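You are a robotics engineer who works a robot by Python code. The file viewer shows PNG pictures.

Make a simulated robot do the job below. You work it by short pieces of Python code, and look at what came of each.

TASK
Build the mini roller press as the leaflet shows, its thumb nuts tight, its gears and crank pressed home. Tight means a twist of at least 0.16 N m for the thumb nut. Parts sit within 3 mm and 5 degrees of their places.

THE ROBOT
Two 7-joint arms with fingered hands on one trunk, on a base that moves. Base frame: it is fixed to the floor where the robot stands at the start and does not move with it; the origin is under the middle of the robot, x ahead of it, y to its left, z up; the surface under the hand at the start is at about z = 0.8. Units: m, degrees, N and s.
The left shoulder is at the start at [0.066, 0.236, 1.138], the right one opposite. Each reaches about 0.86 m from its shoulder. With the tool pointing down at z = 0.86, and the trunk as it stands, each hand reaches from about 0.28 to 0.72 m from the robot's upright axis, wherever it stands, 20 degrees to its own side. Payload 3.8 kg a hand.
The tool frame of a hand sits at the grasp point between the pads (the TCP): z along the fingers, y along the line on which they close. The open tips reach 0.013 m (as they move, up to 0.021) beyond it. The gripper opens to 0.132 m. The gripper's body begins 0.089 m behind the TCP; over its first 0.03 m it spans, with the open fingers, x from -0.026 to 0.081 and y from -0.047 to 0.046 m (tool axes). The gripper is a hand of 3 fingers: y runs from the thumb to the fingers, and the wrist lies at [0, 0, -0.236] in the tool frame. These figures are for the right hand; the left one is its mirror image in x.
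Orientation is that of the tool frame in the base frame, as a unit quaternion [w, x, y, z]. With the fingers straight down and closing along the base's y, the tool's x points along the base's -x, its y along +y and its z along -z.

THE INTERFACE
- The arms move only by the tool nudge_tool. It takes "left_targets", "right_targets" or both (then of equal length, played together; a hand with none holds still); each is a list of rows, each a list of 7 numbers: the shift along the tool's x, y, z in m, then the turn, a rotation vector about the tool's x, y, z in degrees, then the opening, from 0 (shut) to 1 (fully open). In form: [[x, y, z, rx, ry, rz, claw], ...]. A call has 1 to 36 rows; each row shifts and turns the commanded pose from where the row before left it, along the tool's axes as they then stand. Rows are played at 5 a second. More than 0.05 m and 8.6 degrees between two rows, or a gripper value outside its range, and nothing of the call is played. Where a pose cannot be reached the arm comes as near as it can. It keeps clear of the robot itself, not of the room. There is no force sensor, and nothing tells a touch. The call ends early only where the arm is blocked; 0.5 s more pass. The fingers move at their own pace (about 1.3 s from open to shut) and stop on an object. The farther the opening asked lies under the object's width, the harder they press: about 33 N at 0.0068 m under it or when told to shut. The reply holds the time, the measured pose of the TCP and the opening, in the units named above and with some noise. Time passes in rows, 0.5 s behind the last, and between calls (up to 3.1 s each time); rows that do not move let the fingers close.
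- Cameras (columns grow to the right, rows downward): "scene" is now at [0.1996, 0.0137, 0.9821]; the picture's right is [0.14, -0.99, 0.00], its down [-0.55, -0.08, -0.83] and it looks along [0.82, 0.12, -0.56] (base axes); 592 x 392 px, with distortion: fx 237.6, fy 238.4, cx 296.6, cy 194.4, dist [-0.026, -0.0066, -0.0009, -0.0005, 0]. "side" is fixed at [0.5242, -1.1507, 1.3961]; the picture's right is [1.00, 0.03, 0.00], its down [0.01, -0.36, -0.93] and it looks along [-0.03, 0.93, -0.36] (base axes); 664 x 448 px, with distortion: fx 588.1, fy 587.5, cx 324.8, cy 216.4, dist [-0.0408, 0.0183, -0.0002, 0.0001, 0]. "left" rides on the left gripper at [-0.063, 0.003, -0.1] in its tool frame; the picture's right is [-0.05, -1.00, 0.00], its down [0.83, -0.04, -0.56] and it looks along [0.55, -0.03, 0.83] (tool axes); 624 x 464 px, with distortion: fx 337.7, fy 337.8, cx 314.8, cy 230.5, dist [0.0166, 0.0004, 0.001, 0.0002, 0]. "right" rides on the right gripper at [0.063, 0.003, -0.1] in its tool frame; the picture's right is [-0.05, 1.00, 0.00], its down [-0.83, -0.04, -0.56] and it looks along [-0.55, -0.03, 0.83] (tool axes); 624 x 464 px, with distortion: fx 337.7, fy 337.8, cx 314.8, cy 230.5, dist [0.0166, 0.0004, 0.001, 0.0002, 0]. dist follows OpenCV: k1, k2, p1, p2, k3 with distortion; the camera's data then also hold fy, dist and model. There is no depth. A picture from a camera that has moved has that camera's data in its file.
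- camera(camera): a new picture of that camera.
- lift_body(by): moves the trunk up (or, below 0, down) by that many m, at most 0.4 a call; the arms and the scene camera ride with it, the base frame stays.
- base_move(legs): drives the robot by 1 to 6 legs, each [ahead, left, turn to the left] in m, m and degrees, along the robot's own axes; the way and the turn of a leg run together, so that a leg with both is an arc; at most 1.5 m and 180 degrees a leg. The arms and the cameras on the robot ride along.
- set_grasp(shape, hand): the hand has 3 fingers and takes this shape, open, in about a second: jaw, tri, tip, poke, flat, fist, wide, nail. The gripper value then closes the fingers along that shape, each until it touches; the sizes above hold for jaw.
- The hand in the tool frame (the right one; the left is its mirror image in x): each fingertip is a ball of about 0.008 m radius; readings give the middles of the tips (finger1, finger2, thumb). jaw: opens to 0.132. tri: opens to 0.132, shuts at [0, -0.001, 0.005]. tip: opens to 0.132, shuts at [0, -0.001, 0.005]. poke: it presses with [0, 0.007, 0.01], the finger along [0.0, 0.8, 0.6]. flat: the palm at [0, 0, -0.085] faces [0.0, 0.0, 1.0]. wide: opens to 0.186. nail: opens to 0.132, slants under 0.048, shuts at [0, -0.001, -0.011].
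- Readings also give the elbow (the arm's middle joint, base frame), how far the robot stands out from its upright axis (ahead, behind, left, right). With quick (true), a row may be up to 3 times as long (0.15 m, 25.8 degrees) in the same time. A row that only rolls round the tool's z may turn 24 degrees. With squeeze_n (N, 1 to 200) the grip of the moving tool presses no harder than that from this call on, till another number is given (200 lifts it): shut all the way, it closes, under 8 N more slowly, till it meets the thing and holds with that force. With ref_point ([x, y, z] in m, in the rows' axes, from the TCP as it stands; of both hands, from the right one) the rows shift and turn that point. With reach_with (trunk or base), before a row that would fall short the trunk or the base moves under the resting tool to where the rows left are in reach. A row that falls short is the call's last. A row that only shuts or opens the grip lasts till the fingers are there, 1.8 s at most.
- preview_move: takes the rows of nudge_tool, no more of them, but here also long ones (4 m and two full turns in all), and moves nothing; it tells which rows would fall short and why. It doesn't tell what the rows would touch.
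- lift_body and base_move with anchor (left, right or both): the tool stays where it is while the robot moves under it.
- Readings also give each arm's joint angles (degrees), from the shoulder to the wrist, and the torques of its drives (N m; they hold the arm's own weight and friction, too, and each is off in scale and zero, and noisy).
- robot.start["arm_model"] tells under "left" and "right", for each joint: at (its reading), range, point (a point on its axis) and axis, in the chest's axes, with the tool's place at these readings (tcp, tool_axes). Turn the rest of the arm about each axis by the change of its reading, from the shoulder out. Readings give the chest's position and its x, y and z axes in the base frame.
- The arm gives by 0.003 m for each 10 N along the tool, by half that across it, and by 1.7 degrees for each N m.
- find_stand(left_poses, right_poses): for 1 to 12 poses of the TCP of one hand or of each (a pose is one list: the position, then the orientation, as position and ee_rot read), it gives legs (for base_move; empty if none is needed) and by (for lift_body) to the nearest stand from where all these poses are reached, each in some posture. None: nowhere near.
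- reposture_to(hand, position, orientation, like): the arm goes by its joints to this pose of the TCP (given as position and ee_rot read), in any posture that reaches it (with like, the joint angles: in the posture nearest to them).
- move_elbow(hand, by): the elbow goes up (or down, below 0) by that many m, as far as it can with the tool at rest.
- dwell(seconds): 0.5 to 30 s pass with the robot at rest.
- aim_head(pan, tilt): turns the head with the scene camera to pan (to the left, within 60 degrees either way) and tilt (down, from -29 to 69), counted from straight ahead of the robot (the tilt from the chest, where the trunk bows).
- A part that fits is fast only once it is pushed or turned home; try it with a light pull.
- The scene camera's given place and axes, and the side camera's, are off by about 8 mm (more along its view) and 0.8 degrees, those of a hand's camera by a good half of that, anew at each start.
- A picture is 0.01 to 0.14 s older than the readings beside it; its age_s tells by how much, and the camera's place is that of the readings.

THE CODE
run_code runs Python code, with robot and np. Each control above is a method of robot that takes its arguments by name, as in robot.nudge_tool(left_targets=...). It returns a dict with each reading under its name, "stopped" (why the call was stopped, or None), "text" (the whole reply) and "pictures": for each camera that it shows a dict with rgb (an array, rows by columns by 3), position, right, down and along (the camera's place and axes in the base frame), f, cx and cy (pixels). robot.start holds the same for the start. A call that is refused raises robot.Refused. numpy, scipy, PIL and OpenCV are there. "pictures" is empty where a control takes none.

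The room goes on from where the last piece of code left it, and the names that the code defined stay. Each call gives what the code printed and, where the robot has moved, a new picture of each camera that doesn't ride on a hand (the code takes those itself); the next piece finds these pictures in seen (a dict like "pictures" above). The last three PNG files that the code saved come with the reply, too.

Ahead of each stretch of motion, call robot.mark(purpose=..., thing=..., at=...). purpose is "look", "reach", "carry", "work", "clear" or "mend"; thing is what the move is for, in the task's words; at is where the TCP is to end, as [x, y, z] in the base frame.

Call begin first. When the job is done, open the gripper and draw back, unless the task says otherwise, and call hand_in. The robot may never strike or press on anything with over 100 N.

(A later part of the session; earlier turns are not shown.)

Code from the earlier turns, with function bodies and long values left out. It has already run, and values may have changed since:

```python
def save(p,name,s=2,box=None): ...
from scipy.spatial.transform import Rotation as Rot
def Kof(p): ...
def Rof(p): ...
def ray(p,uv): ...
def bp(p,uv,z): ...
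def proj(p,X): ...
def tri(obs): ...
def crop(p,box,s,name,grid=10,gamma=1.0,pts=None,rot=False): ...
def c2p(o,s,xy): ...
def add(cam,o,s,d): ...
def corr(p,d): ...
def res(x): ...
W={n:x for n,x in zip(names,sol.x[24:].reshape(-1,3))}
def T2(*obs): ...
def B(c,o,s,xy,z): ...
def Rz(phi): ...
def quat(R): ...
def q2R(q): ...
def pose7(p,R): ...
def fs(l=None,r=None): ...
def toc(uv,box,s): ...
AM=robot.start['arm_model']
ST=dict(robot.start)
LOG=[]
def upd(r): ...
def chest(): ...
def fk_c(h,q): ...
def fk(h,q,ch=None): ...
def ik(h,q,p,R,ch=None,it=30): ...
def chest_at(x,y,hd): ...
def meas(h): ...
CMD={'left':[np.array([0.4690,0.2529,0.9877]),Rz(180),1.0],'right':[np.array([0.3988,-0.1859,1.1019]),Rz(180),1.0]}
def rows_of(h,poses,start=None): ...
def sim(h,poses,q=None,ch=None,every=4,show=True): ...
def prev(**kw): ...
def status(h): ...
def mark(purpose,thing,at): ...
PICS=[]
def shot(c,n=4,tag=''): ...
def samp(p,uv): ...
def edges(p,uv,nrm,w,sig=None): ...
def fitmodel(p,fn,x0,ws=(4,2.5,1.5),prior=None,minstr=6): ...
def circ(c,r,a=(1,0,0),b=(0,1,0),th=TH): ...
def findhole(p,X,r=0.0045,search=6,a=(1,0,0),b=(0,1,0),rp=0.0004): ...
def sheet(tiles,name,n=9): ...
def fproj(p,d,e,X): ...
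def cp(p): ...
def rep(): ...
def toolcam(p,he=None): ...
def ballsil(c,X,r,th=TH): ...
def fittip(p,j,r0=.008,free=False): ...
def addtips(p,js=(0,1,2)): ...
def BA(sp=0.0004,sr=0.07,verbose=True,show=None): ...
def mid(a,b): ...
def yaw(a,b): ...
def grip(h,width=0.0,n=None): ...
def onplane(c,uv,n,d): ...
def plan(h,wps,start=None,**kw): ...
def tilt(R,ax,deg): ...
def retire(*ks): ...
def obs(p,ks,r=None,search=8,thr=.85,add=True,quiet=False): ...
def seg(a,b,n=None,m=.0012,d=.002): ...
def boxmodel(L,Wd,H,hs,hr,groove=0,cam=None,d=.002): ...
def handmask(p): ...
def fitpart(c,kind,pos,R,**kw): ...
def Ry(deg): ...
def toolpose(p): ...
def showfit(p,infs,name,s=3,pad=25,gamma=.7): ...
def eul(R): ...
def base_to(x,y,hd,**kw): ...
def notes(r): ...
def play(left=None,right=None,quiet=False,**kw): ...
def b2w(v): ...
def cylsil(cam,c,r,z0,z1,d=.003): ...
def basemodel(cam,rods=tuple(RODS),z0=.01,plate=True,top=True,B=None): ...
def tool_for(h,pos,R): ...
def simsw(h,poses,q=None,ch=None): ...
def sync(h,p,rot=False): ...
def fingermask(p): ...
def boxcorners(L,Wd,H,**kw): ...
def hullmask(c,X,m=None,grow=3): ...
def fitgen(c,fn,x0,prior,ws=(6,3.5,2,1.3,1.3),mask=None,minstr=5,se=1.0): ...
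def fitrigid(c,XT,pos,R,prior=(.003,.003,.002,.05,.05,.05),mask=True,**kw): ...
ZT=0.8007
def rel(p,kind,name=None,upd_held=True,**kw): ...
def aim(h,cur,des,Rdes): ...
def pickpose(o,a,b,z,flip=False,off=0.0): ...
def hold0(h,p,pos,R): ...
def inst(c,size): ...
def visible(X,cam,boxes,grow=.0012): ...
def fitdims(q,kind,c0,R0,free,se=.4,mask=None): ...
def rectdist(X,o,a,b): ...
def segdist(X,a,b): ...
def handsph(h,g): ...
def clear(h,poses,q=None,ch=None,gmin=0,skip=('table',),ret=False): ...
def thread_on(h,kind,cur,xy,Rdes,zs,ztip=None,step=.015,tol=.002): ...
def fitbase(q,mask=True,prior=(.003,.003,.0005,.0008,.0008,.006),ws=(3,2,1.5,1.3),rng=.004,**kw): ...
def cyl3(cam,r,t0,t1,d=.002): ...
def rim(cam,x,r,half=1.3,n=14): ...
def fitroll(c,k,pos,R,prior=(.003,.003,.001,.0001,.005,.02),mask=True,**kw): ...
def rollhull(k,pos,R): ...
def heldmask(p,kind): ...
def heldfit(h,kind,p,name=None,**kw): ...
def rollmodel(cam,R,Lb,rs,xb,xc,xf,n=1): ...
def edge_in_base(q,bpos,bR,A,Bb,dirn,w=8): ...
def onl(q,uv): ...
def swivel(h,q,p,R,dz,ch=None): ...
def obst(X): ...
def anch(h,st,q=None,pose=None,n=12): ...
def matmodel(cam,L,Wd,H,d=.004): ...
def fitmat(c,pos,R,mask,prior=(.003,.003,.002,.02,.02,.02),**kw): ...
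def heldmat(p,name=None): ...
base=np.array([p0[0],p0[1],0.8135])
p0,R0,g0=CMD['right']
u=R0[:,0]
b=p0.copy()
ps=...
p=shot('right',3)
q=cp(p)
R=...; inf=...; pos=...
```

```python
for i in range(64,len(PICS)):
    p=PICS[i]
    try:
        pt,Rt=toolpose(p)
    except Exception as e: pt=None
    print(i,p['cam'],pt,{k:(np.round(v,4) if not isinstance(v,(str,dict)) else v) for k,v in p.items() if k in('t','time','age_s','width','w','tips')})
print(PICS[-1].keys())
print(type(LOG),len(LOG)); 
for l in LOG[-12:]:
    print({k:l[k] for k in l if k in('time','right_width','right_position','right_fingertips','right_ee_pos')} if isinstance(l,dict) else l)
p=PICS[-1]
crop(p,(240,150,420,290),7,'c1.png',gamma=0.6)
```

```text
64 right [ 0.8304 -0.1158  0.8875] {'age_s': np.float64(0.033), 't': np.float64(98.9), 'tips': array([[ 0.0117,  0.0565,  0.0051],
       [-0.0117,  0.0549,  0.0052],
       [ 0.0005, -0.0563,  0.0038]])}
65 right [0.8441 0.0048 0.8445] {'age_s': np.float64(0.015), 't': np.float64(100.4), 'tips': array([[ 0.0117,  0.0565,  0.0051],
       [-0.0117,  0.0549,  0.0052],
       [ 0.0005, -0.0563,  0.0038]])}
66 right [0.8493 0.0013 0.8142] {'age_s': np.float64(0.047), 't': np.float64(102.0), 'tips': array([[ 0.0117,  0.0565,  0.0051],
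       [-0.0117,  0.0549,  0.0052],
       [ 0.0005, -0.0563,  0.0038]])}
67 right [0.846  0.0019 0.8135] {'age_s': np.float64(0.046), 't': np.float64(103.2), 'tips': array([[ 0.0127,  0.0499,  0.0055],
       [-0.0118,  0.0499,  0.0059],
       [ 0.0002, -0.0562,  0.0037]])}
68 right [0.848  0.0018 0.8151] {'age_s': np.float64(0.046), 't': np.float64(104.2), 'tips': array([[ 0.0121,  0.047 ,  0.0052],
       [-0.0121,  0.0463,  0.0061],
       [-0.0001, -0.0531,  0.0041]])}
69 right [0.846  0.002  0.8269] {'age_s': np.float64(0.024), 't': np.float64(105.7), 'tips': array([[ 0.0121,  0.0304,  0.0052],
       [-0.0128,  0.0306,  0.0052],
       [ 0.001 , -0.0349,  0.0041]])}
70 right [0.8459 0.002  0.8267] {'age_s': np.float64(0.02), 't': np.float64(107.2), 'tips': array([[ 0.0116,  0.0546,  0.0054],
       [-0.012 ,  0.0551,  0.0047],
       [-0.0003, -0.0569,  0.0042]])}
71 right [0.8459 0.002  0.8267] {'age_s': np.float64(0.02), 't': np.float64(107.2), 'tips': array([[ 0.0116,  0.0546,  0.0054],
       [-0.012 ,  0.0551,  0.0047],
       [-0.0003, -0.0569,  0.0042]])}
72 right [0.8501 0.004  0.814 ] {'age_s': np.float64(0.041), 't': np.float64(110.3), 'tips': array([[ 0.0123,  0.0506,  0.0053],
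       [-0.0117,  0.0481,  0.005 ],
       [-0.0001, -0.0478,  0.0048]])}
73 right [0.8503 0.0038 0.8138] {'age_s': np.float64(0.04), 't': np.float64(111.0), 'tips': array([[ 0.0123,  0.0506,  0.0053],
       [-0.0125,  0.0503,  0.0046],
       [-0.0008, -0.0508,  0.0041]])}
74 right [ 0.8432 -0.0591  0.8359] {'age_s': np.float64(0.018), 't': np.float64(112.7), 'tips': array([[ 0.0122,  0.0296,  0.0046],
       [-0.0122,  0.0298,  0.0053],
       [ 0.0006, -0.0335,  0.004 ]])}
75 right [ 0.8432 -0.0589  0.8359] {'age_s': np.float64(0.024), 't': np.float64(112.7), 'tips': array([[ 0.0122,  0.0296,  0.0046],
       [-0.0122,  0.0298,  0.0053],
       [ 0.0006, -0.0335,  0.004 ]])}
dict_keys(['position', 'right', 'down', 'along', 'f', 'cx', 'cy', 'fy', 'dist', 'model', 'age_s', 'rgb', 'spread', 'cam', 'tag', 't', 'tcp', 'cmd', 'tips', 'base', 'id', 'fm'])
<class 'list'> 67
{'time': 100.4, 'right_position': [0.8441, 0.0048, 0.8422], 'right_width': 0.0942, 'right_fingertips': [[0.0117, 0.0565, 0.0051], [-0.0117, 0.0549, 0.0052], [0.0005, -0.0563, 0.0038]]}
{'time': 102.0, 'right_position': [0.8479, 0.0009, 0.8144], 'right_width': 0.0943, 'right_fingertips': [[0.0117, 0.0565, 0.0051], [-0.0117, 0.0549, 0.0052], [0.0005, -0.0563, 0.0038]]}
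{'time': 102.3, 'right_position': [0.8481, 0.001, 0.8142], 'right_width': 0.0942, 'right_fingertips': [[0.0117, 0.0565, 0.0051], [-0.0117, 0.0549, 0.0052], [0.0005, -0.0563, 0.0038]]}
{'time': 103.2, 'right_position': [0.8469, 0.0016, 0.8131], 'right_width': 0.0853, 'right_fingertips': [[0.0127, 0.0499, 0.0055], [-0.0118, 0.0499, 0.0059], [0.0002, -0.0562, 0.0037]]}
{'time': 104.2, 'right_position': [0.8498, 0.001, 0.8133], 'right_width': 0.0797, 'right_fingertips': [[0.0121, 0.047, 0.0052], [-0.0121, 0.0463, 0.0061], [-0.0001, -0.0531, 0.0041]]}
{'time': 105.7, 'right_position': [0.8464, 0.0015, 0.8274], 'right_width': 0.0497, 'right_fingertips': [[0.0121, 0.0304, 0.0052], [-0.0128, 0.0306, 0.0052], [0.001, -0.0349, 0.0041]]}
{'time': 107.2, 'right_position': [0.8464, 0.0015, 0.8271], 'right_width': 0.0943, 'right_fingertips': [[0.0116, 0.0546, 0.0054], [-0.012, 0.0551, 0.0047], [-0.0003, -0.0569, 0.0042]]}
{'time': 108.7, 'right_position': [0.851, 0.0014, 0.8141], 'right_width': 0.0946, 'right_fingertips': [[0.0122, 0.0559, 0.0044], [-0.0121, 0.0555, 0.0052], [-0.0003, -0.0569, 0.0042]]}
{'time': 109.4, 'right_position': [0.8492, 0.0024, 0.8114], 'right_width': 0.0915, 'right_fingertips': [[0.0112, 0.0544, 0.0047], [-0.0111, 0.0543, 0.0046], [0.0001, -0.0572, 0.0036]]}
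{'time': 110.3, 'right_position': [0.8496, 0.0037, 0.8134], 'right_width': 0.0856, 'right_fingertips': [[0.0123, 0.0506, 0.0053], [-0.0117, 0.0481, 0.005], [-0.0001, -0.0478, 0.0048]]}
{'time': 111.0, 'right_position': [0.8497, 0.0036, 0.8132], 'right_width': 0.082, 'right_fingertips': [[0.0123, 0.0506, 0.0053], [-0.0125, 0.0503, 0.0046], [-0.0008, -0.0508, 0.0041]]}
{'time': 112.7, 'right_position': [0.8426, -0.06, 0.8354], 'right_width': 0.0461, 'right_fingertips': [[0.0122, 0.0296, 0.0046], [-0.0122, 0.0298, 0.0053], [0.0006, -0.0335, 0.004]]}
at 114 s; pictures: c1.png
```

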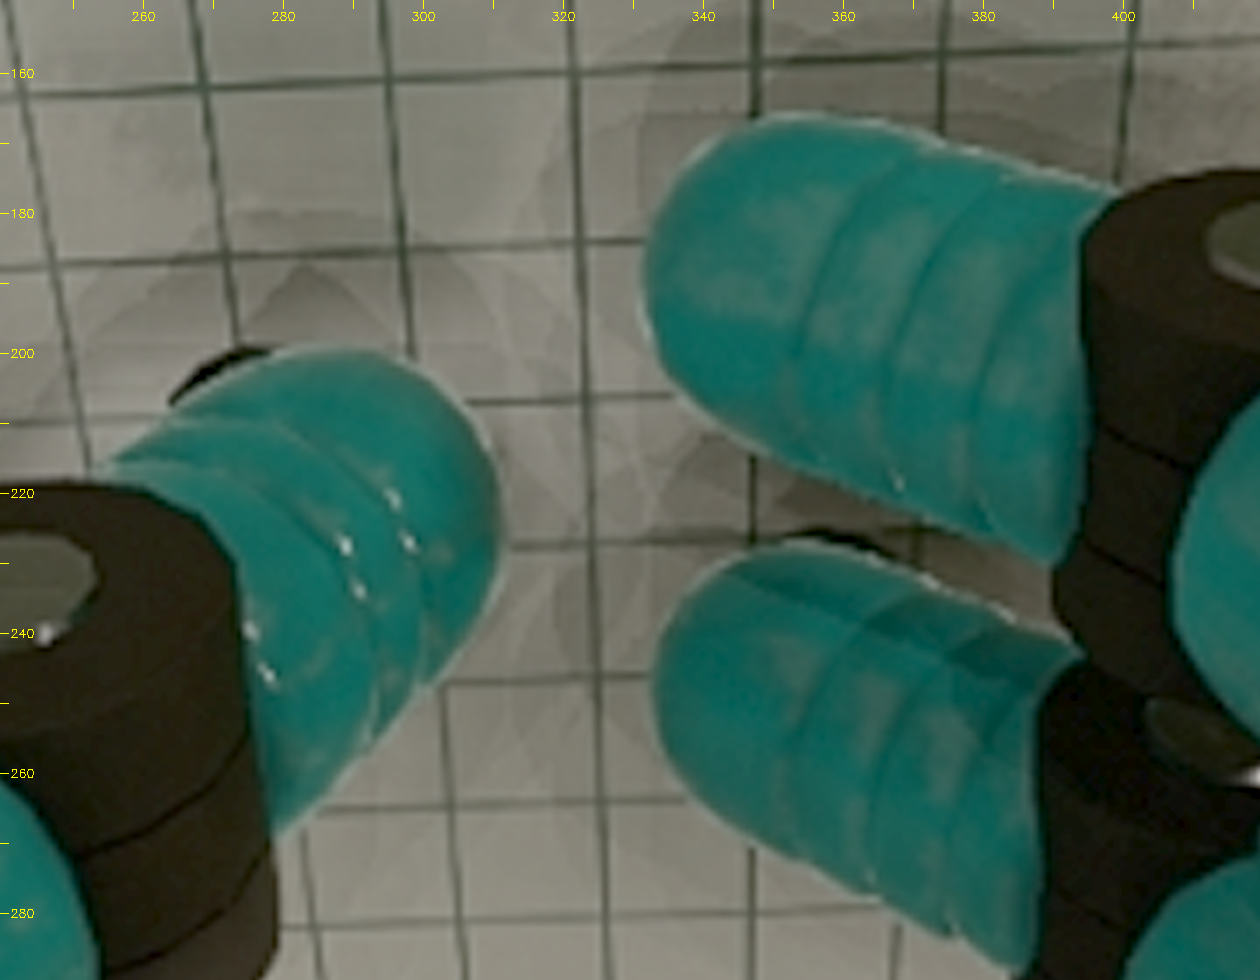

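```python
for l in LOG:
    print(l['time'],'R',l['right_width'],np.round(np.array(l['right_fingertips'])[:,1:]*1000,1).tolist(),'z',l['right_position'][2],'| L',l['left_width'],np.round(np.array(l['left_fingertips'])[:,1:]*1000,1).tolist())
print(robot.start['text'][:3000])
```

```text
[12.8, 5.4], [-14.1, 4.3]] z 0.8247 | L 0.1318 [[73.8, 4.7], [74.6, 4.7], [-75.1, 4.1]]
14.8 R 0.0128 [[14.2, 5.3], [12.8, 5.4], [-14.1, 4.3]] z 0.9238 | L 0.1318 [[73.8, 4.7], [74.6, 4.7], [-75.1, 4.1]]
16.7 R 0.0128 [[14.2, 5.3], [12.8, 5.4], [-14.1, 4.3]] z 0.9233 | L 0.1318 [[73.8, 4.7], [74.6, 4.7], [-75.1, 4.1]]
19.4 R 0.0128 [[14.2, 5.3], [12.8, 5.4], [-14.1, 4.3]] z 0.9685 | L 0.0689 [[42.4, 4.8], [42.0, 5.4], [-43.9, 3.3]]
21.1 R 0.0128 [[12.3, 4.6], [12.8, 5.4], [-14.1, 4.3]] z 0.9541 | L 0.0693 [[42.8, 5.0], [42.8, 5.5], [-43.9, 3.3]]
22.7 R 0.0128 [[12.3, 4.6], [12.8, 5.4], [-14.1, 4.3]] z 0.9388 | L 0.0694 [[42.8, 5.0], [42.8, 5.5], [-43.9, 3.3]]
24.3 R 0.0129 [[12.3, 4.6], [12.8, 5.4], [-14.1, 4.3]] z 0.8845 | L 0.0694 [[42.8, 5.0], [42.8, 5.5], [-43.9, 3.3]]
25.5 R 0.0129 [[12.3, 4.6], [12.8, 5.4], [-14.1, 4.3]] z 0.8428 | L 0.0694 [[42.8, 5.0], [42.8, 5.5], [-43.9, 3.3]]
25.8 R 0.0129 [[12.3, 4.6], [12.8, 5.4], [-14.1, 4.3]] z 0.8427 | L 0.0694 [[42.8, 5.0], [42.8, 5.5], [-43.9, 3.3]]
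27.0 R 0.0349 [[24.8, 4.8], [24.9, 6.3], [-27.4, 3.7]] z 0.8408 | L 0.0694 [[42.8, 5.0], [42.8, 5.5], [-43.9, 3.3]]
28.7 R 0.0352 [[24.8, 4.8], [26.7, 6.0], [-27.4, 3.7]] z 0.9493 | L 0.0694 [[42.8, 5.0], [42.8, 5.5], [-43.9, 3.3]]
31.0 R 0.0352 [[24.8, 4.8], [26.7, 6.0], [-27.4, 3.7]] z 0.8589 | L 0.0694 [[42.8, 5.0], [42.8, 5.5], [-43.9, 3.3]]
32.3 R 0.0352 [[24.8, 4.8], [26.7, 6.0], [-27.4, 3.7]] z 0.8227 | L 0.0694 [[42.8, 5.0], [42.8, 5.5], [-43.9, 3.3]]
33.8 R 0.013 [[13.3, 5.5], [13.2, 4.4], [-17.1, 4.6]] z 0.8229 | L 0.0694 [[42.8, 5.0], [42.8, 5.5], [-43.9, 3.3]]
36.7 R 0.0121 [[13.3, 5.5], [12.2, 5.1], [-15.1, 3.1]] z 0.9507 | L 0.0694 [[42.8, 5.0], [42.8, 5.5], [-43.9, 3.3]]
37.9 R 0.0124 [[13.3, 5.5], [12.2, 5.1], [-15.1, 3.1]] z 0.9491 | L 0.0694 [[42.8, 5.0], [42.8, 5.5], [-43.9, 3.3]]
39.5 R 0.0124 [[13.3, 5.5], [12.2, 5.1], [-15.1, 3.1]] z 0.9367 | L 0.0694 [[42.8, 5.0], [42.8, 5.5], [-43.9, 3.3]]
41.0 R 0.0124 [[13.3, 5.5], [12.2, 5.1], [-15.1, 3.1]] z 0.8831 | L 0.0694 [[42.8, 5.0], [42.8, 5.5], [-43.9, 3.3]]
42.5 R 0.0124 [[13.3, 5.5], [12.2, 5.1], [-15.1, 3.1]] z 0.8387 | L 0.0694 [[42.8, 5.0], [42.8, 5.5], [-43.9, 3.3]]
43.2 R 0.0161 [[15.1, 4.9], [14.8, 5.4], [-18.1, 4.2]] z 0.8387 | L 0.0694 [[42.8, 5.0], [42.8, 5.5], [-43.9, 3.3]]
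44.8 R 0.0352 [[26.3, 5.1], [25.8, 4.8], [-27.2, 4.0]] z 0.9491 | L 0.0694 [[42.8, 5.0], [42.8, 5.5], [-43.9, 3.3]]
49.1 R 0.0712 [[43.2, 4.9], [43.4, 4.8], [-44.4, 3.3]] z 0.8776 | L 0.0694 [[42.8, 5.0], [42.8, 5.5], [-43.9, 3.3]]
50.6 R 0.0641 [[40.3, 4.9], [40.6, 5.0], [-40.9, 3.6]] z 0.8377 | L 0.0694 [[42.8, 5.0], [42.8, 5.5], [-43.9, 3.3]]
52.2 R 0.047 [[32.1, 4.8], [32.2, 4.9], [-32.2, 3.9]] z 0.8375 | L 0.0472 [[32.4, 4.9], [32.1, 4.9], [-32.0, 4.2]]
55.4 R 0.0469 [[30.6, 5.1], [32.2, 4.9], [-32.2, 3.9]] z 0.9019 | L 0.0473 [[32.4, 4.9], [31.5, 4.9], [-32.0, 4.2]]
56.8 R 0.0469 [[30.6, 5.1], [32.2, 4.9], [-32.2, 3.9]] z 0.9019 | L 0.0473 [[32.4, 4.9], [31.5, 4.9], [-32.0, 4.2]]
57.9 R 0.0469 [[30.6, 5.1], [32.2, 4.9], [-32.2, 3.9]] z 0.9019 | L 0.0473 [[32.4, 4.9], [31.5, 4.9], [-32.0, 4.2]]
59.1 R 0.0469 [[30.6, 5.1], [32.2, 4.9], [-32.2, 3.9]] z 0.9019 | L 0.0655 [[41.1, 4.6], [41.0, 5.4], [-42.0, 4.3]]
61.9 R 0.0469 [[30.6, 5.1], [31.3, 5.4], [-32.2, 3.9]] z 0.8743 | L 0.0656 [[41.1, 4.6], [41.0, 5.4], [-42.0, 4.3]]
63.4 R 0.0469 [[30.6, 5.1], [31.3, 5.4], [-32.2, 3.9]] z 0.8621 | L 0.0656 [[41.1, 4.6], [41.0, 5.4], [-42.0, 4.3]]
64.4 R 0.0469 [[30.6, 5.1], [31.3, 5.4], [-32.2, 3.9]] z 0.8541 | L 0.0656 [[41.1, 4.6], [41.0, 5.4], [-42.0, 4.3]]
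65.7 R 0.0651 [[40.9, 4.7], [39.7, 5.7], [-41.9, 4.6]] z 0.8538 | L 0.0656 [[41.1, 4.6], [41.0, 5.4], [-42.0, 4.3]]
68.5 R 0.0445 [[29.1, 5.6], [29.0, 4.6], [-31.6, 4.2]] z 0.8682 | L 0.0656 [[41.1, 4.6], [41.0, 5.4], [-42.0, 4.3]]
70.1 R 0.0446 [[29.9, 4.9], [29.0, 4.6], [-31.6, 4.2]] z 0.8233 | L 0.0656 [[41.1, 4.6], [41.0, 5.4], [-42.0, 4.3]]
71.5 R 0.0293 [[22.2, 4.8], [20.6, 5.8], [-22.4, 2.7]] z 0.8229 | L 0.0656 [[41.1, 4.6], [41.0, 5.4], [-42.0, 4.3]]
72.9 R 0.0286 [[22.2, 4.8], [20.6, 5.8], [-22.4, 2.7]] z 0.8726 | L 0.0656 [[41.1, 4.6], [41.0, 5.4], [-42.0, 4.3]]
76.5 R 0.0286 [[22.2, 4.8], [20.6, 5.8], [-22.4, 2.7]] z 0.9263 | L 0.0656 [[41.1, 4.6], [41.0, 5.4], [-42.0, 4.3]]
77.9 R 0.0285 [[22.2, 4.8], [20.6, 5.8], [-22.4, 2.7]] z 0.8706 | L 0.0656 [[41.1, 4.6], [41.0, 5.4], [-42.0, 4.3]]
79.5 R 0.0285 [[22.2, 4.8], [20.6, 5.8], [-22.4, 2.7]] z 0.8549 | L 0.0656 [[41.1, 4.6], [41.0, 5.4], [-42.0, 4.3]]
80.8 R 0.0282 [[22.2, 4.8], [20.6, 5.8], [-21.9, 4.3]] z 0.8465 | L 0.0656 [[41.1, 4.6], [41.0, 5.4], [-42.0, 4.3]]
81.2 R 0.0282 [[22.2, 4.8], [20.6, 5.8], [-21.9, 4.3]] z 0.8464 | L 0.0656 [[41.1, 4.6], [41.0, 5.4], [-42.0, 4.3]]
82.4 R 0.0396 [[27.5, 5.1], [27.6, 4.5], [-28.9, 3.7]] z 0.8444 | L 0.0656 [[41.1, 4.6], [41.0, 5.4], [-42.0, 4.3]]
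83.9 R 0.04 [[28.0, 4.6], [28.1, 5.0], [-28.9, 3.7]] z 0.9532 | L 0.0656 [[41.1, 4.6], [41.0, 5.4], [-42.0, 4.3]]
87.4 R 0.0934 [[55.1, 4.6], [54.9, 5.2], [-56.3, 3.8]] z 0.9292 | L 0.0656 [[41.1, 4.6], [41.0, 5.4], [-42.0, 4.3]]
91.8 R 0.0942 [[56.5, 5.1], [54.9, 5.2], [-56.3, 3.8]] z 0.9287 | L 0.0656 [[41.1, 4.6], [41.0, 5.4], [-42.0, 4.3]]
93.4 R 0.0942 [[56.5, 5.1], [54.9, 5.2], [-56.3, 3.8]] z 0.9287 | L 0.0656 [[41.1, 4.6], [41.0, 5.4], [-42.0, 4.3]]
97.2 R 0.0942 [[56.5, 5.1], [54.9, 5.2], [-56.3, 3.8]] z 0.9289 | L 0.0656 [[41.1, 4.6], [41.0, 5.4], [-42.0, 4.3]]
98.9 R 0.0942 [[56.5, 5.1], [54.9, 5.2], [-56.3, 3.8]] z 0.8863 | L 0.0656 [[41.1, 4.6], [41.0, 5.4], [-42.0, 4.3]]
100.4 R 0.0942 [[56.5, 5.1], [54.9, 5.2], [-56.3, 3.8]] z 0.8422 | L 0.0656 [[41.1, 4.6], [41.0, 5.4], [-42.0, 4.3]]
102.0 R 0.0943 [[56.5, 5.1], [54.9, 5.2], [-56.3, 3.8]] z 0.8144 | L 0.0656 [[41.1, 4.6], [41.0, 5.4], [-42.0, 4.3]]
102.3 R 0.0942 [[56.5, 5.1], [54.9, 5.2], [-56.3, 3.8]] z 0.8142 | L 0.0656 [[41.1, 4.6], [41.0, 5.4], [-42.0, 4.3]]
103.2 R 0.0853 [[49.9, 5.5], [49.9, 5.9], [-56.2, 3.7]] z 0.8131 | L 0.0656 [[41.1, 4.6], [41.0, 5.4], [-42.0, 4.3]]
104.2 R 0.0797 [[47.0, 5.2], [46.3, 6.1], [-53.1, 4.1]] z 0.8133 | L 0.0656 [[41.1, 4.6], [41.0, 5.4], [-42.0, 4.3]]
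105.7 R 0.0497 [[30.4, 5.2], [30.6, 5.2], [-34.9, 4.1]] z 0.8274 | L 0.0656 [[41.1, 4.6], [41.0, 5.4], [-42.0, 4.3]]
107.2 R 0.0943 [[54.6, 5.4], [55.1, 4.7], [-56.9, 4.2]] z 0.8271 | L 0.0656 [[41.1, 4.6], [41.0, 5.4], [-42.0, 4.3]]
108.7 R 0.0946 [[55.9, 4.4], [55.5, 5.2], [-56.9, 4.2]] z 0.8141 | L 0.0656 [[41.1, 4.6], [41.0, 5.4], [-42.0, 4.3]]
109.4 R 0.0915 [[54.4, 4.7], [54.3, 4.6], [-57.2, 3.6]] z 0.8114 | L 0.0656 [[41.1, 4.6], [41.0, 5.4], [-42.0, 4.3]]
110.3 R 0.0856 [[50.6, 5.3], [48.1, 5.0], [-47.8, 4.8]] z 0.8134 | L 0.0656 [[41.1, 4.6], [41.0, 5.4], [-42.0, 4.3]]
111.0 R 0.082 [[50.6, 5.3], [50.3, 4.6], [-50.8, 4.1]] z 0.8132 | L 0.0656 [[41.1, 4.6], [41.0, 5.4], [-42.0, 4.3]]
112.7 R 0.0461 [[29.6, 4.6], [29.8, 5.3], [-33.5, 4.0]] z 0.8354 | L 0.0656 [[41.1, 4.6], [41.0, 5.4], [-42.0, 4.3]]
time: 0.0
left_position: [0.4695, 0.2529, 0.9878]
left_ee_rot: [0.0, -0.001, 1.0, -0.001]
left_width: 0.1318
left_shape: jaw
left_fingertips: [[-0.0117, 0.0738, 0.0047], [0.0118, 0.0746, 0.0047], [-0.0002, -0.0751, 0.0041]]
left_joint angles: [93.7, 75.6, -56.5, 108.1, -81.3, 98.8, -34.5]
left_joint torques: [12.02, 6.48, 6.98, -0.28, -0.06, 0.09, -0.25]
left_elbow: [0.28, 0.4759, 1.1756]
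right_position: [0.3986, -0.1863, 1.1016]
right_ee_rot: [0.0, -0.001, 1.0, 0.001]
right_width: 0.1319
right_shape: jaw
right_fingertips: [[0.0119, 0.0741, 0.0053], [-0.0121, 0.0736, 0.005], [0.0003, -0.0749, 0.0041]]
right_joint angles: [104.0, 67.7, -43.3, 113.9, 112.3, -114.4, -13.1]
right_joint torques: [11.35, 5.59, 4.45, -1.49, -0.18, -0.01, 0.06]
right_elbow: [0.3113, -0.4404, 1.204]
trunk travel left (down, up): [-0.428, 0.053]
robot x, y, heading: [-0.0028, -0.0, -0.0]
stands out: [0.557, 0.28, 0.546, 0.511]
chest position: [0.0226, 0.0008, 1.1322]
chest axes: [[0.9429, 0.0, -0.3331], [0.0, 1.0, 0.0], [0.3331, 0.0, 0.9429]]
head pan, tilt: [8.1, 33.8]
at 114 s; pictures: none, as the robot has not moved
```

```python
print([j['range'] for j in robot.start['arm_model']['right']['joints']] if 'joints' in robot.start['arm_model']['right'] else robot.start['arm_model']['right'])
p=PICS[-1]; q=cp(p)
print('plate corner',bp(q,(495,160),ZT+.003),bp(q,(432,440),ZT+.003))
print({k:np.round(v,4) for k,v in W.items() if k in('n3','w2L','w2R','k2N','k2F','gB')})
save(PICS[63],'a.png',2) 
```

```text
{'at': [104.04, 67.67, -43.29, 113.86, 112.31, -114.4, -13.14], 'range': [[-66.0, 170.0], [-23.0, 147.0], [-147.0, 147.0], [2.0, 144.0], [-164.0, 164.0], [-115.0, 115.0], [-172.0, 172.0]], 'point': [[0.02, -0.1739, 0.0], [0.0398, -0.2354, 0.0242], [0.0995, -0.3023, 0.0605], [0.2488, -0.4387, 0.165], [0.275, -0.365, 0.2269], [0.2868, -0.1857, 0.3199], [0.3051, -0.1856, 0.268]], 'axis': [[0.0, -0.9553, 0.2955], [0.2427, -0.2867, -0.9268], [0.6173, -0.6914, 0.3755], [-0.7111, -0.2861, 0.6423], [0.0581, 0.8864, 0.4592], [0.9182, -0.228, 0.324], [0.3329, 0.0006, -0.943]], 'slides': [False, False, False, False, False, False, False], 'tcp': [0.3655, -0.1855, 0.097], 'tool_axes': [[-0.943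, 0.0007, -0.3329], [0.0004, 1.0, 0.0008], [0.3329, 0.0006, -0.943]]}
plate corner [ 0.7753 -0.0624  0.8037] [0.7818 0.1573 0.8037]
{'gB': array([ 0.681 , -0.1621,  0.8106]), 'w2L': array([ 0.8698, -0.1944,  0.839 ]), 'w2R': array([ 0.854 , -0.2501,  0.839 ]), 'n3': array([ 0.8501, -0.1428,  0.8145]), 'k2N': array([0.8294, 0.1697, 0.8125]), 'k2F': array([0.8873, 0.1665, 0.8124])}
at 114 s; pictures: a.png
```

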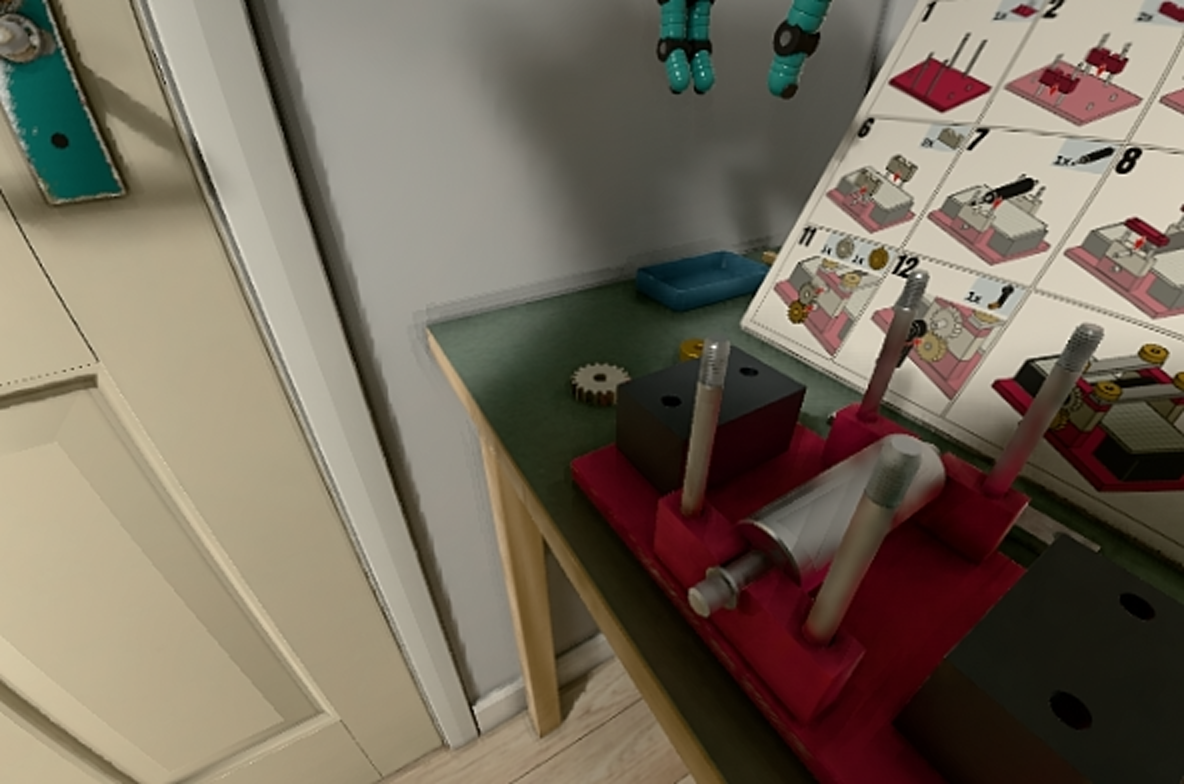

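```python
LOOSE={'w2':((0.862,-0.222),-106,(.0796,.016,.0385)),'n3':((0.850,-0.143),0,(.028,.028,.014)),'gB':((0.681,-0.162),0,(.042,.042,.010)),
       'chan':((0.775,-0.23),0,(.10,.06,.03)),'lplate':((0.69,0.16),-2.2,(.186,.44,.004))}
def boxdist(X,c,yw,s,z0=None):
    z0=ZT if z0 is None else z0
    Y=np.abs((X-np.array([c[0],c[1],z0+s[2]/2]))@Ry(yw))-np.array(s)/2
    return np.linalg.norm(np.maximum(Y,0),axis=1)+np.minimum(Y.max(1),0)
_obst2=obst
def obst(X):
    D=_obst2(X)
    for k,v in LOOSE.items(): D[k]=boxdist(X,*v)
    return D
def unit(v): v=np.array(v,float); return v/np.linalg.norm(v)
MU=Ry(-3.6)[:,1]; MV=Ry(-3.6)[:,0]; EZ=np.array([0,0,1.])
def leanpose(M,al):
    d=unit([-.012,.1015,.001]); n=unit(np.array([0,0,1.])-d*d[2]); A=np.c_[np.cross(d,n),d,n]
    D=unit(MV-EZ*.0098); N=np.sin(np.radians(al))*MU-np.cos(np.radians(al))*EZ; N=unit(N-D*(D@N)); B=np.c_[np.cross(D,N),D,N]
    R=B@A.T; return np.array(M)-R@np.array([-.006,0,.0045]),R
matc=np.array([0.8505,0.003,0])
Mg=matc-MU*.02+[0,0,ZT+.0075]
pg,Rg=leanpose(Mg,62); print(pg,eul(Rg))
ph,_=leanpose(Mg+[-.002,0,.012],62)
def rollpitch(phi,al): return Rot.from_rotvec(MV*np.radians(al)).as_matrix()@Rz(phi)
wp=[((0.825,-0.115,0.865),rollpitch(-135,4),0.02),((0.82,-0.125,0.875),rollpitch(-200,15),0.03),((0.828,-0.09,0.865),rollpitch(-262,40),0.075),(ph+[-.002,-.015,.012],Rg,0.096),(ph,Rg,0.096)]
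ps=plan('right',wp,step=0.03)
out=clear('right',ps,ret=True,skip=())
for i in range(0,len(ps),3): print(i,ps[i][0],out[i][0].round(),out[i][2][3].round(3))
prev(right=ps)
p2,R2=leanpose(Mg-MU*.05+[0,0,.009],58)
ps2=plan('right',[(pg,Rg),(p2+[0,0,.003]+MU*.04,R2),(p2,R2)],step=.01,start=ps[-1])
clear('right',ps2,q=out[-1][0],skip=())
```

```text
[ 0.8485 -0.0181  0.8156] [ 99.51 -61.33 168.15]
right n 28 ikerr 0.1059 q end [ 102.  118. -121.  107.  163.  -24.   -4.] elbow [ 0.628 -0.34   1.226] {'hand-prop': (35, 27), 'hand-backwall': (9, 27), 'hand-table': (10, 27), 'hand-w2': (28, 26), 'hand-n3': (25, 27), 'hand-chan': (43, 25), 'hand-lplate': (12, 27), 'arm-backwall': (39, 0)}
0 [ 0.8422 -0.0638  0.8369] [  64.  103.  -68.   97.  101.  -65. -114.] [ 0.677 -0.283  1.195]
3 [ 0.8324 -0.0928  0.8528] [ 62. 110. -69. 101. 107. -60. -96.] [ 0.657 -0.305  1.222]
6 [ 0.8263 -0.1105  0.8632] [ 61. 115. -71. 103. 112. -56. -79.] [ 0.641 -0.317  1.241]
9 [ 0.8227 -0.1196  0.8696] [ 60. 118. -73. 103. 120. -52. -63.] [ 0.629 -0.324  1.253]
12 [ 0.8216 -0.1209  0.8722] [ 59. 120. -74. 104. 126. -47. -46.] [ 0.621 -0.328  1.262]
15 [ 0.8221 -0.1167  0.8722] [ 58. 121. -77. 102. 136. -44. -35.] [ 0.619 -0.33   1.263]
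18 [ 0.8242 -0.1068  0.8698] [ 60. 120. -83.  99. 154. -42. -31.] [ 0.621 -0.331  1.258]
21 [ 0.8295 -0.0856  0.8624] [  80.  119. -105.   99.  164.  -37.  -21.] [ 0.623 -0.339  1.239]
24 [ 0.8388 -0.0526  0.8482] [  99.  120. -121.  105.  163.  -28.  -10.] [ 0.616 -0.35   1.229]
27 [ 0.8465 -0.0181  0.8276] [ 102.  118. -121.  107.  163.  -24.   -4.] [ 0.628 -0.34   1.226]
right hand would fall short: row 25, 26, 27, 28 (row 25: joint 3, 5 at its end (1 is at the shoulder); short by 0.017 m and 7.0 degrees; another posture of the arm reaches the last pose; with reach_with the robot looks for a place from which the rows are in reach)
right fingertips at the last pose, as now bent (base frame): [[0.857, -0.009, 0.837], [0.858, -0.021, 0.816], [0.835, -0.016, 0.825]]
right n 9 ikerr 0.1092 q end [ 100.  121. -121.  104.  163.  -30.   -8.] elbow [ 0.612 -0.354  1.229] {'hand-prop': (35, 0), 'hand-backwall': (7, 3), 'hand-table': (1, 1), 'hand-w2': (14, 8), 'hand-n3': (17, 1), 'hand-chan': (19, 8), 'hand-lplate': (8, 1)}
at 114 s; pictures: scene, side
```

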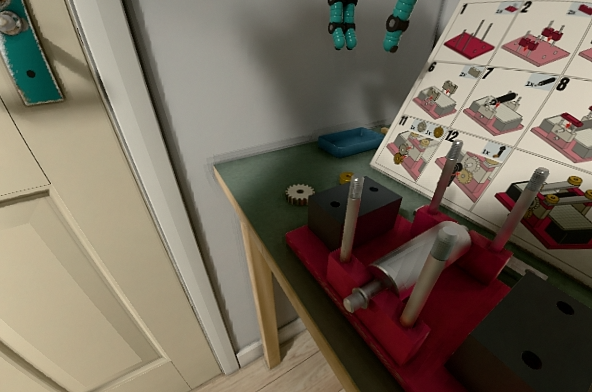

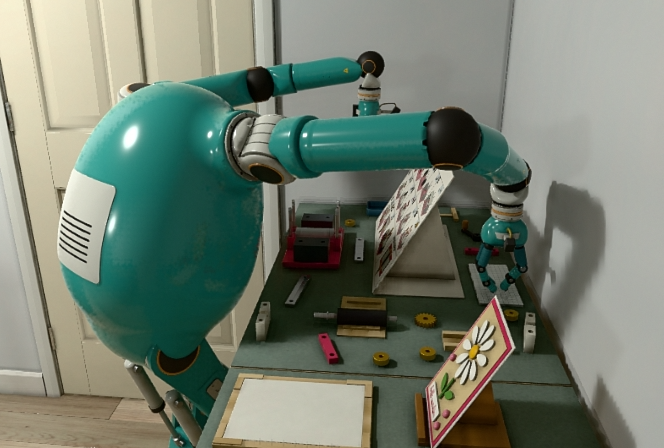

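```python
def postures(h,p,R,ch=None,n=60,seed=0):
    rng=np.random.default_rng(seed); lim=np.array(AM[h]['range']); S=[]
    for _ in range(n):
        q0=lim[:,0]+(lim[:,1]-lim[:,0])*rng.uniform(.1,.9,7); q0[:4]=np.array(ST[h+'_joint angles'][:4])+rng.normal(0,30,4); q0=np.clip(q0,lim[:,0],lim[:,1])
        q,e,pts=ik(h,q0,p,R,ch,it=80)
        if e<1e-3: S.append((pts[3],q))
    S.sort(key=lambda s:(np.sign(s[1][5]),s[0][2])); last=None
    for e,q in S:
        if last is None or np.abs(q-last).max()>12: print(e.round(3),q.round()); last=q
    return S
for al in (62,55):
    print(al); S=postures('right',*leanpose(Mg,al))
print('vertical, camera to +y'); S=postures('right',matc-MU*.05+[0,0,.816],Rz(86.4))
```

```text
62
[ 0.588 -0.374  1.012] [ -5.  67.  11.  84. 136. -48.  -1.]
[ 0.67  -0.305  1.164] [  43.  101.  -80.   86. -142.  -46.  -58.]
[ 0.674 -0.297  1.169] [  54.  101.  -94.   86. -139.  -47.  -60.]
[ 0.678 -0.287  1.174] [  67.  100. -110.   86. -135.  -49.  -62.]
[ 0.628 -0.362  1.096] [ -5.  86. -11.  84.  -3.  39. 152.]
[ 0.649 -0.339  1.133] [  5.  95. -32.  85.  20.  41. 136.]
[ 0.659 -0.323  1.149] [ 18.  99. -50.  86.  30.  43. 129.]
[ 0.666 -0.313  1.158] [ 31. 100. -67.  86.  35.  45. 125.]
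[ 0.672 -0.301  1.166] [ 48. 101. -87.  86.  40.  47. 121.]
[ 0.675 -0.294  1.171] [  59.  101. -100.   86.   43.   48.  119.]
[ 0.684 -0.274  1.181] [  81.   99. -127.   86.   49.   51.  115.]
55
[ 0.575 -0.356  0.966] [  0.  58.  23.  88. 108. -60.  18.]
[ 0.665 -0.31   1.176] [  37.  103.  -70.   90. -153.  -38.  -47.]
[ 0.669 -0.302  1.182] [  53.  104.  -88.   90. -150.  -39.  -50.]
[ 0.672 -0.295  1.187] [  68.  103. -105.   90. -147.  -40.  -52.]
[ 0.675 -0.288  1.191] [  79.  103. -118.   89. -144.  -41.  -54.]
[ 0.64 -0.35  1.13] [ -4.  93. -16.  87.  -4.  35. 156.]
[ 0.655 -0.329  1.158] [ 10. 100. -37.  88.  15.  36. 143.]
[ 0.659 -0.321  1.166] [ 19. 102. -49.  89.  21.  36. 138.]
[ 0.666 -0.308  1.178] [ 42. 103. -75.  90.  28.  38. 132.]
[ 0.669 -0.302  1.182] [ 54. 104. -89.  90.  31.  39. 130.]
[ 0.671 -0.296  1.186] [  64.  103. -101.   90.   33.   39.  128.]
[ 0.677 -0.284  1.194] [  85.  102. -125.   89.   38.   41.  124.]
vertical, camera to +y
[ 0.682 -0.285  1.126] [ 37.  91. -30.  93.  90. -76.  65.]
[ 0.688 -0.268  1.176] [ 65.  98. -69.  94.  99. -65.  64.]
[ 0.69  -0.259  1.193] [ 82.  99. -89.  94. 101. -61.  63.]
[ 0.691 -0.249  1.207] [  97.   98. -108.   94.  104.  -57.   62.]
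[ 0.677 -0.189  1.253] [-48. 134.  21.  86. 132. -44.  49.]
[ 0.682 -0.285  1.125] [  36.   91.  -30.   93.  -90.   76. -115.]
[ 0.687 -0.271  1.168] [  58.   97.  -61.   94.  -83.   66. -116.]
[ 0.689 -0.264  1.183] [  72.   98.  -78.   94.  -80.   63. -116.]
[ 0.69  -0.258  1.194] [  84.   99.  -91.   94.  -78.   60. -117.]
[ 0.691 -0.25   1.207] [  97.   98. -107.   94.  -76.   57. -118.]
[ 0.672 -0.151  1.271] [ -43.  142.    8.   87.  -30.   38. -142.]
at 114 s; pictures: none, as the robot has not moved
```

```python
q0=np.array(ST['right_joint angles'])
pv=matc-MU*.05+[0,0,.8165]; Rv=rollpitch(86.4,-4.5)
for dz in(-.08,-.12,-.16,-.2):
    q1=swivel('right',q0,CMD['right'][0],CMD['right'][1],dz); print('dz',dz,q1.round(),fk('right',q1)[2][3].round(3))
    out=clear('right',ps,q=q1,ret=True); print('  q5 max',max(o[0][4] for o in out).round())
    o2=clear('right',ps2,q=out[-1][0],ret=True)
    ps3=plan('right',[(pv,Rv)],start=ps2[-1]); o3=clear('right',ps3,q=o2[-1][0],ret=True)
```

```text
dz -0.08 [  26.   88.  -13.   94.   87.  -83. -116.] [ 0.673 -0.301  1.109]
right n 28 ikerr 0.0001 q end [ -3.  59.  21.  86. 120. -55.   9.] elbow [ 0.57  -0.367  0.975] {'hand-prop': (35, 27), 'hand-backwall': (9, 27), 'hand-w2': (28, 26), 'hand-n3': (25, 27), 'hand-chan': (43, 25), 'hand-lplate': (12, 27), 'arm-card': (38, 25), 'arm-backwall': (39, 0)}
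  q5 max 121.0
right n 9 ikerr 0.0002 q end [ -8.  61.  26.  85. 121. -59.   7.] elbow [ 0.56  -0.386  0.993] {'hand-prop': (35, 0), 'hand-backwall': (7, 3), 'hand-w2': (14, 8), 'hand-n3': (17, 1), 'hand-chan': (19, 8), 'hand-lplate': (8, 1), 'arm-card': (22, 8), 'arm-backwall': (38, 2)}
right n 10 ikerr 0.0001 q end [ 37.  86. -26.  91.  83. -85.  66.] elbow [ 0.686 -0.275  1.1  ] {'hand-backwall': (7, 0), 'hand-w2': (21, 0), 'hand-n3': (36, 0), 'hand-chan': (27, 0), 'hand-lplate': (8, 9), 'arm-leaflet': (32, 9), 'arm-card': (28, 0), 'arm-backwall': (36, 9)}
dz -0.12 [  23.   81.   -3.   94.   80.  -91. -117.] [ 0.668 -0.301  1.071]
right n 28 ikerr 0.0001 q end [  6.  44.  35.  87. 100. -72.  16.] elbow [ 0.55  -0.322  0.909] {'hand-prop': (35, 27), 'hand-backwall': (9, 27), 'hand-w2': (28, 26), 'hand-n3': (25, 27), 'hand-chan': (43, 25), 'hand-lplate': (12, 27), 'arm-backwall': (39, 0), 'arm-table': (43, 27)}
  q5 max 101.0
right n 9 ikerr 0.0002 q end [  1.  47.  39.  86. 101. -75.  14.] elbow [ 0.544 -0.345  0.925] {'hand-prop': (35, 0), 'hand-backwall': (7, 3), 'hand-w2': (14, 8), 'hand-n3': (17, 1), 'hand-chan': (19, 8), 'hand-lplate': (8, 1), 'arm-card': (37, 8), 'arm-backwall': (38, 2), 'arm-table': (41, 0)}
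right n 10 ikerr 0.0001 q end [ 31.  74.  -8.  91.  72. -98.  63.] elbow [ 0.675 -0.272  1.042] {'hand-backwall': (7, 0), 'hand-w2': (21, 0), 'hand-n3': (36, 0), 'hand-chan': (27, 0), 'hand-lplate': (8, 9), 'arm-leaflet': (30, 9), 'arm-card': (40, 0), 'arm-backwall': (36, 9)}
dz -0.16 [  23.   72.    5.   94.   72.  -99. -119.] [ 0.661 -0.292  1.031]
right n 28 ikerr 0.0002 q end [ 18.  32.  51.  88.  82. -91.  16.] elbow [ 0.544 -0.247  0.863] {'hand-prop': (35, 27), 'hand-backwall': (9, 27), 'hand-w2': (28, 26), 'hand-n3': (25, 27), 'hand-chan': (43, 25), 'hand-lplate': (12, 27), 'arm-leaflet': (42, 0), 'arm-backwall': (39, 0), 'arm-table': (-4, 27), 'arm-chan': (31, 27)}
  q5 max 82.0
right n 9 ikerr 0.0002 q end [ 14.  35.  54.  86.  83. -94.  14.] elbow [ 0.542 -0.274  0.874] {'hand-prop': (35, 0), 'hand-backwall': (7, 3), 'hand-w2': (14, 8), 'hand-n3': (17, 1), 'hand-chan': (19, 8), 'hand-lplate': (8, 1), 'arm-backwall': (38, 2), 'arm-table': (-5, 0), 'arm-chan': (26, 1)}
right n 10 ikerr 0.0000 q end [  31.   57.   11.   91.   52. -114.   54.] elbow [ 0.653 -0.237  0.963] {'hand-backwall': (7, 0), 'hand-w2': (21, 0), 'hand-n3': (36, 0), 'hand-chan': (27, 0), 'hand-lplate': (8, 9), 'arm-leaflet': (28, 9), 'arm-backwall': (36, 9), 'arm-table': (11, 0)}
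dz -0.2 [  25.   63.   12.   94.   63. -108. -123.] [ 0.652 -0.274  0.989]
right n 28 ikerr 0.0002 q end [  25.   26.   59.   88.   72. -100.   14.] elbow [ 0.547 -0.203  0.852] {'hand-prop': (35, 27), 'hand-backwall': (9, 27), 'hand-w2': (28, 26), 'hand-n3': (25, 27), 'hand-chan': (43, 25), 'hand-lplate': (12, 27), 'arm-leaflet': (39, 0), 'arm-backwall': (39, 0), 'arm-table': (-15, 27), 'arm-gB': (29, 27), 'arm-chan': (25, 27)}
  q5 max 73.0
right n 9 ikerr 0.0002 q end [  22.   30.   62.   87.   73. -103.   12.] elbow [ 0.549 -0.232  0.86 ] {'hand-prop': (35, 0), 'hand-backwall': (7, 3), 'hand-w2': (14, 8), 'hand-n3': (17, 1), 'hand-chan': (19, 8), 'hand-lplate': (8, 1), 'arm-backwall': (38, 2), 'arm-table': (-15, 0), 'arm-gB': (27, 1), 'arm-chan': (21, 1)}
right n 10 ikerr 0.0000 q end [  32.   56.   11.   91.   51. -115.   54.] elbow [ 0.652 -0.235  0.961] {'hand-backwall': (7, 0), 'hand-w2': (21, 0), 'hand-n3': (36, 0), 'hand-chan': (27, 0), 'hand-lplate': (8, 9), 'arm-leaflet': (28, 9), 'arm-backwall': (36, 9), 'arm-table': (-4, 0), 'arm-chan': (43, 0)}
at 114 s; pictures: none, as the robot has not moved
```

```python
for dz in(-.03,-.04,-.05,-.06):
    q1=swivel('right',q0,CMD['right'][0],CMD['right'][1],dz); print('dz',dz,q1.round(),fk('right',q1)[2][3].round(3))
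    out=clear('right',ps,q=q1,ret=True); print('  q5 max',max(o[0][4] for o in out).round())
    o2=clear('right',ps2,q=out[-1][0],ret=True)
    ps3=plan('right',[(pv,Rv)],start=ps2[-1]); o3=clear('right',ps3,q=o2[-1][0],ret=True)
```

```text
dz -0.03 [  40.   97.  -37.   95.   96.  -72. -116.] [ 0.678 -0.291  1.161]
right n 28 ikerr 0.1058 q end [ 103.  118. -122.  107.  163.  -24.   -3.] elbow [ 0.626 -0.342  1.225] {'hand-prop': (35, 27), 'hand-backwall': (9, 27), 'hand-w2': (28, 26), 'hand-n3': (25, 27), 'hand-chan': (43, 25), 'hand-lplate': (12, 27), 'arm-backwall': (39, 0)}
  q5 max 163.0
right n 9 ikerr 0.1092 q end [ 101.  122. -122.  104.  163.  -30.   -7.] elbow [ 0.61  -0.356  1.228] {'hand-prop': (35, 0), 'hand-backwall': (7, 3), 'hand-w2': (14, 8), 'hand-n3': (17, 1), 'hand-chan': (19, 8), 'hand-lplate': (8, 1)}
right n 10 ikerr 0.0807 q end [ 103.   95. -115.   93.  103.  -60.   64.] elbow [ 0.697 -0.231  1.211] {'hand-backwall': (7, 0), 'hand-w2': (21, 0), 'hand-n3': (36, 0), 'hand-chan': (27, 0), 'hand-lplate': (8, 9), 'arm-leaflet': (36, 9), 'arm-backwall': (36, 9)}
dz -0.04 [  35.   96.  -30.   95.   94.  -74. -116.] [ 0.677 -0.294  1.15 ]
right n 28 ikerr 0.1058 q end [ 105.  119. -123.  107.  162.  -24.   -3.] elbow [ 0.624 -0.344  1.224] {'hand-prop': (35, 27), 'hand-backwall': (9, 27), 'hand-w2': (28, 26), 'hand-n3': (25, 27), 'hand-chan': (43, 25), 'hand-lplate': (12, 27), 'arm-backwall': (39, 0)}
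  q5 max 162.0
right n 9 ikerr 0.1092 q end [ 102.  122. -123.  105.  162.  -30.   -7.] elbow [ 0.608 -0.358  1.227] {'hand-prop': (35, 0), 'hand-backwall': (7, 3), 'hand-w2': (14, 8), 'hand-n3': (17, 1), 'hand-chan': (19, 8), 'hand-lplate': (8, 1)}
right n 10 ikerr 0.0805 q end [ 104.   95. -116.   93.  104.  -60.   64.] elbow [ 0.697 -0.23   1.212] {'hand-backwall': (7, 0), 'hand-w2': (21, 0), 'hand-n3': (36, 0), 'hand-chan': (27, 0), 'hand-lplate': (8, 9), 'arm-leaflet': (36, 9), 'arm-backwall': (36, 9)}
dz -0.05 [  31.   94.  -25.   95.   92.  -76. -116.] [ 0.676 -0.297  1.14 ]
right n 28 ikerr 0.1059 q end [ 101.  117. -120.  107.  164.  -24.   -4.] elbow [ 0.629 -0.338  1.226] {'hand-prop': (35, 27), 'hand-backwall': (9, 27), 'hand-w2': (28, 26), 'hand-n3': (25, 27), 'hand-chan': (43, 25), 'hand-lplate': (12, 27), 'arm-backwall': (39, 0)}
  q5 max 164.0
right n 9 ikerr 0.1091 q end [  99.  121. -120.  104.  164.  -30.   -8.] elbow [ 0.613 -0.353  1.23 ] {'hand-prop': (35, 0), 'hand-backwall': (7, 3), 'hand-w2': (14, 8), 'hand-n3': (17, 1), 'hand-chan': (19, 8), 'hand-lplate': (8, 1)}
right n 10 ikerr 0.0810 q end [ 102.   95. -112.   93.  103.  -61.   65.] elbow [ 0.697 -0.233  1.209] {'hand-backwall': (7, 0), 'hand-w2': (21, 0), 'hand-n3': (36, 0), 'hand-chan': (27, 0), 'hand-lplate': (8, 9), 'arm-leaflet': (36, 9), 'arm-backwall': (36, 9)}
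dz -0.06 [  29.   92.  -20.   95.   90.  -78. -116.] [ 0.675 -0.298  1.13 ]
right n 28 ikerr 0.1059 q end [ 102.  118. -121.  107.  163.  -24.   -4.] elbow [ 0.627 -0.34   1.226] {'hand-prop': (35, 27), 'hand-backwall': (9, 27), 'hand-w2': (28, 26), 'hand-n3': (25, 27), 'hand-chan': (43, 25), 'hand-lplate': (12, 27), 'arm-backwall': (39, 0)}
  q5 max 164.0
right n 9 ikerr 0.1092 q end [ 100.  121. -121.  104.  163.  -30.   -8.] elbow [ 0.612 -0.354  1.229] {'hand-prop': (35, 0), 'hand-backwall': (7, 3), 'hand-w2': (14, 8), 'hand-n3': (17, 1), 'hand-chan': (19, 8), 'hand-lplate': (8, 1)}
right n 10 ikerr 0.0809 q end [ 102.   95. -113.   93.  103.  -61.   65.] elbow [ 0.697 -0.232  1.21 ] {'hand-backwall': (7, 0), 'hand-w2': (21, 0), 'hand-n3': (36, 0), 'hand-chan': (27, 0), 'hand-lplate': (8, 9), 'arm-leaflet': (36, 9), 'arm-backwall': (36, 9)}
at 114 s; pictures: none, as the robot has not moved
```

```python
mark('mend','mat',ph)
r=upd(robot.move_elbow(hand='right',by=-0.085)); notes(r); status('right')
out=clear('right',ps,ret=True); print('  q5 max',max(o[0][4] for o in out).round())
o2=clear('right',ps2,q=out[-1][0],ret=True)
prev(right=ps)
```

```text
right t 116.0 pos [ 0.8429 -0.0595  0.8353] err mm [-1.  -0.9  1.3] rot err [0.   0.   0.04] w 0.0001 q [23.7, 88.1, -9.1, 95.5, 86.5, -84.2, -115.6] elb [0.6747, -0.3049, 1.1036] tq [7.05, 17.24, 5.14, 0.65, -0.36, 0.02, 0.11]
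right n 28 ikerr 0.0002 q end [ -1.  55.  26.  88. 115. -60.  12.] elbow [ 0.565 -0.359  0.953] {'hand-prop': (35, 27), 'hand-backwall': (9, 27), 'hand-w2': (28, 26), 'hand-n3': (25, 27), 'hand-chan': (43, 25), 'hand-lplate': (12, 27), 'arm-card': (39, 25), 'arm-backwall': (39, 0)}
  q5 max 115.0
right n 9 ikerr 0.0002 q end [ -6.  57.  30.  86. 116. -63.  10.] elbow [ 0.555 -0.379  0.971] {'hand-prop': (35, 0), 'hand-backwall': (7, 3), 'hand-w2': (14, 8), 'hand-n3': (17, 1), 'hand-chan': (19, 8), 'hand-lplate': (8, 1), 'arm-card': (24, 8), 'arm-backwall': (38, 2)}
every row is in reach
at 116 s; pictures: scene, side
```

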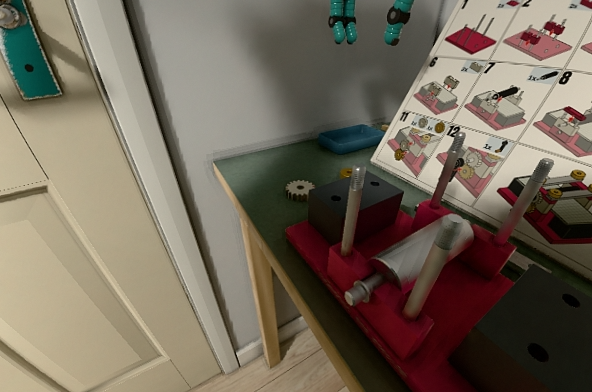

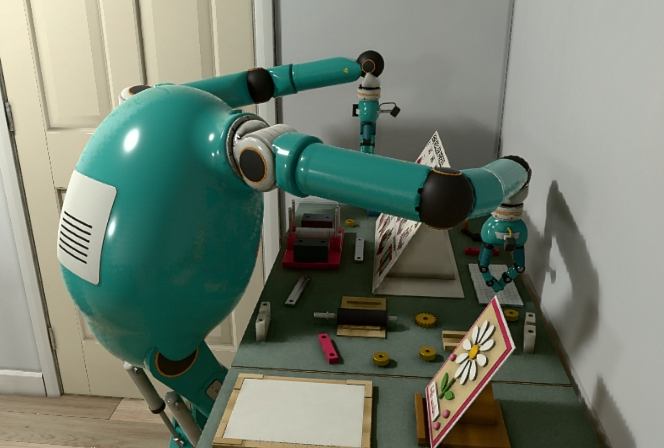

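```python
play(right=ps)
p=shot('right',2); q=cp(p)
pos,R,inf=fitrigid(q,matmodel(np.zeros(3),.19,.088,.006,d=.003),np.array([0.8505,0.0031,0.8067]),Ry(-93.6),prior=(.005,.005,.003,.01,.01,.03),mask=fingermask(p),ws=(14,8,5,3,2,1.3))
print(pos,eul(R),inf['inl'],toolpose(p)[0]); showfit(q,[inf],'m.png',2,pad=160)
```

```text
right t 122.1 pos [ 0.8466 -0.0193  0.8294] err mm [ 0.1 -1.2  1.8] rot err [-0.14  0.02 -0.1 ] w 0.0949 q [-0.2, 53.8, 27.1, 87.6, 112.5, -61.0, 12.8] elb [0.5615, -0.356, 0.949] tq [2.97, 16.29, 4.6, 5.61, 0.3, 0.35, 0.1]
[0.8513 0.0021 0.8064] [-93.61  -0.01   0.  ] 1.0 [ 0.8474 -0.0195  0.8288]
at 122 s; pictures: scene, side, m.png
```

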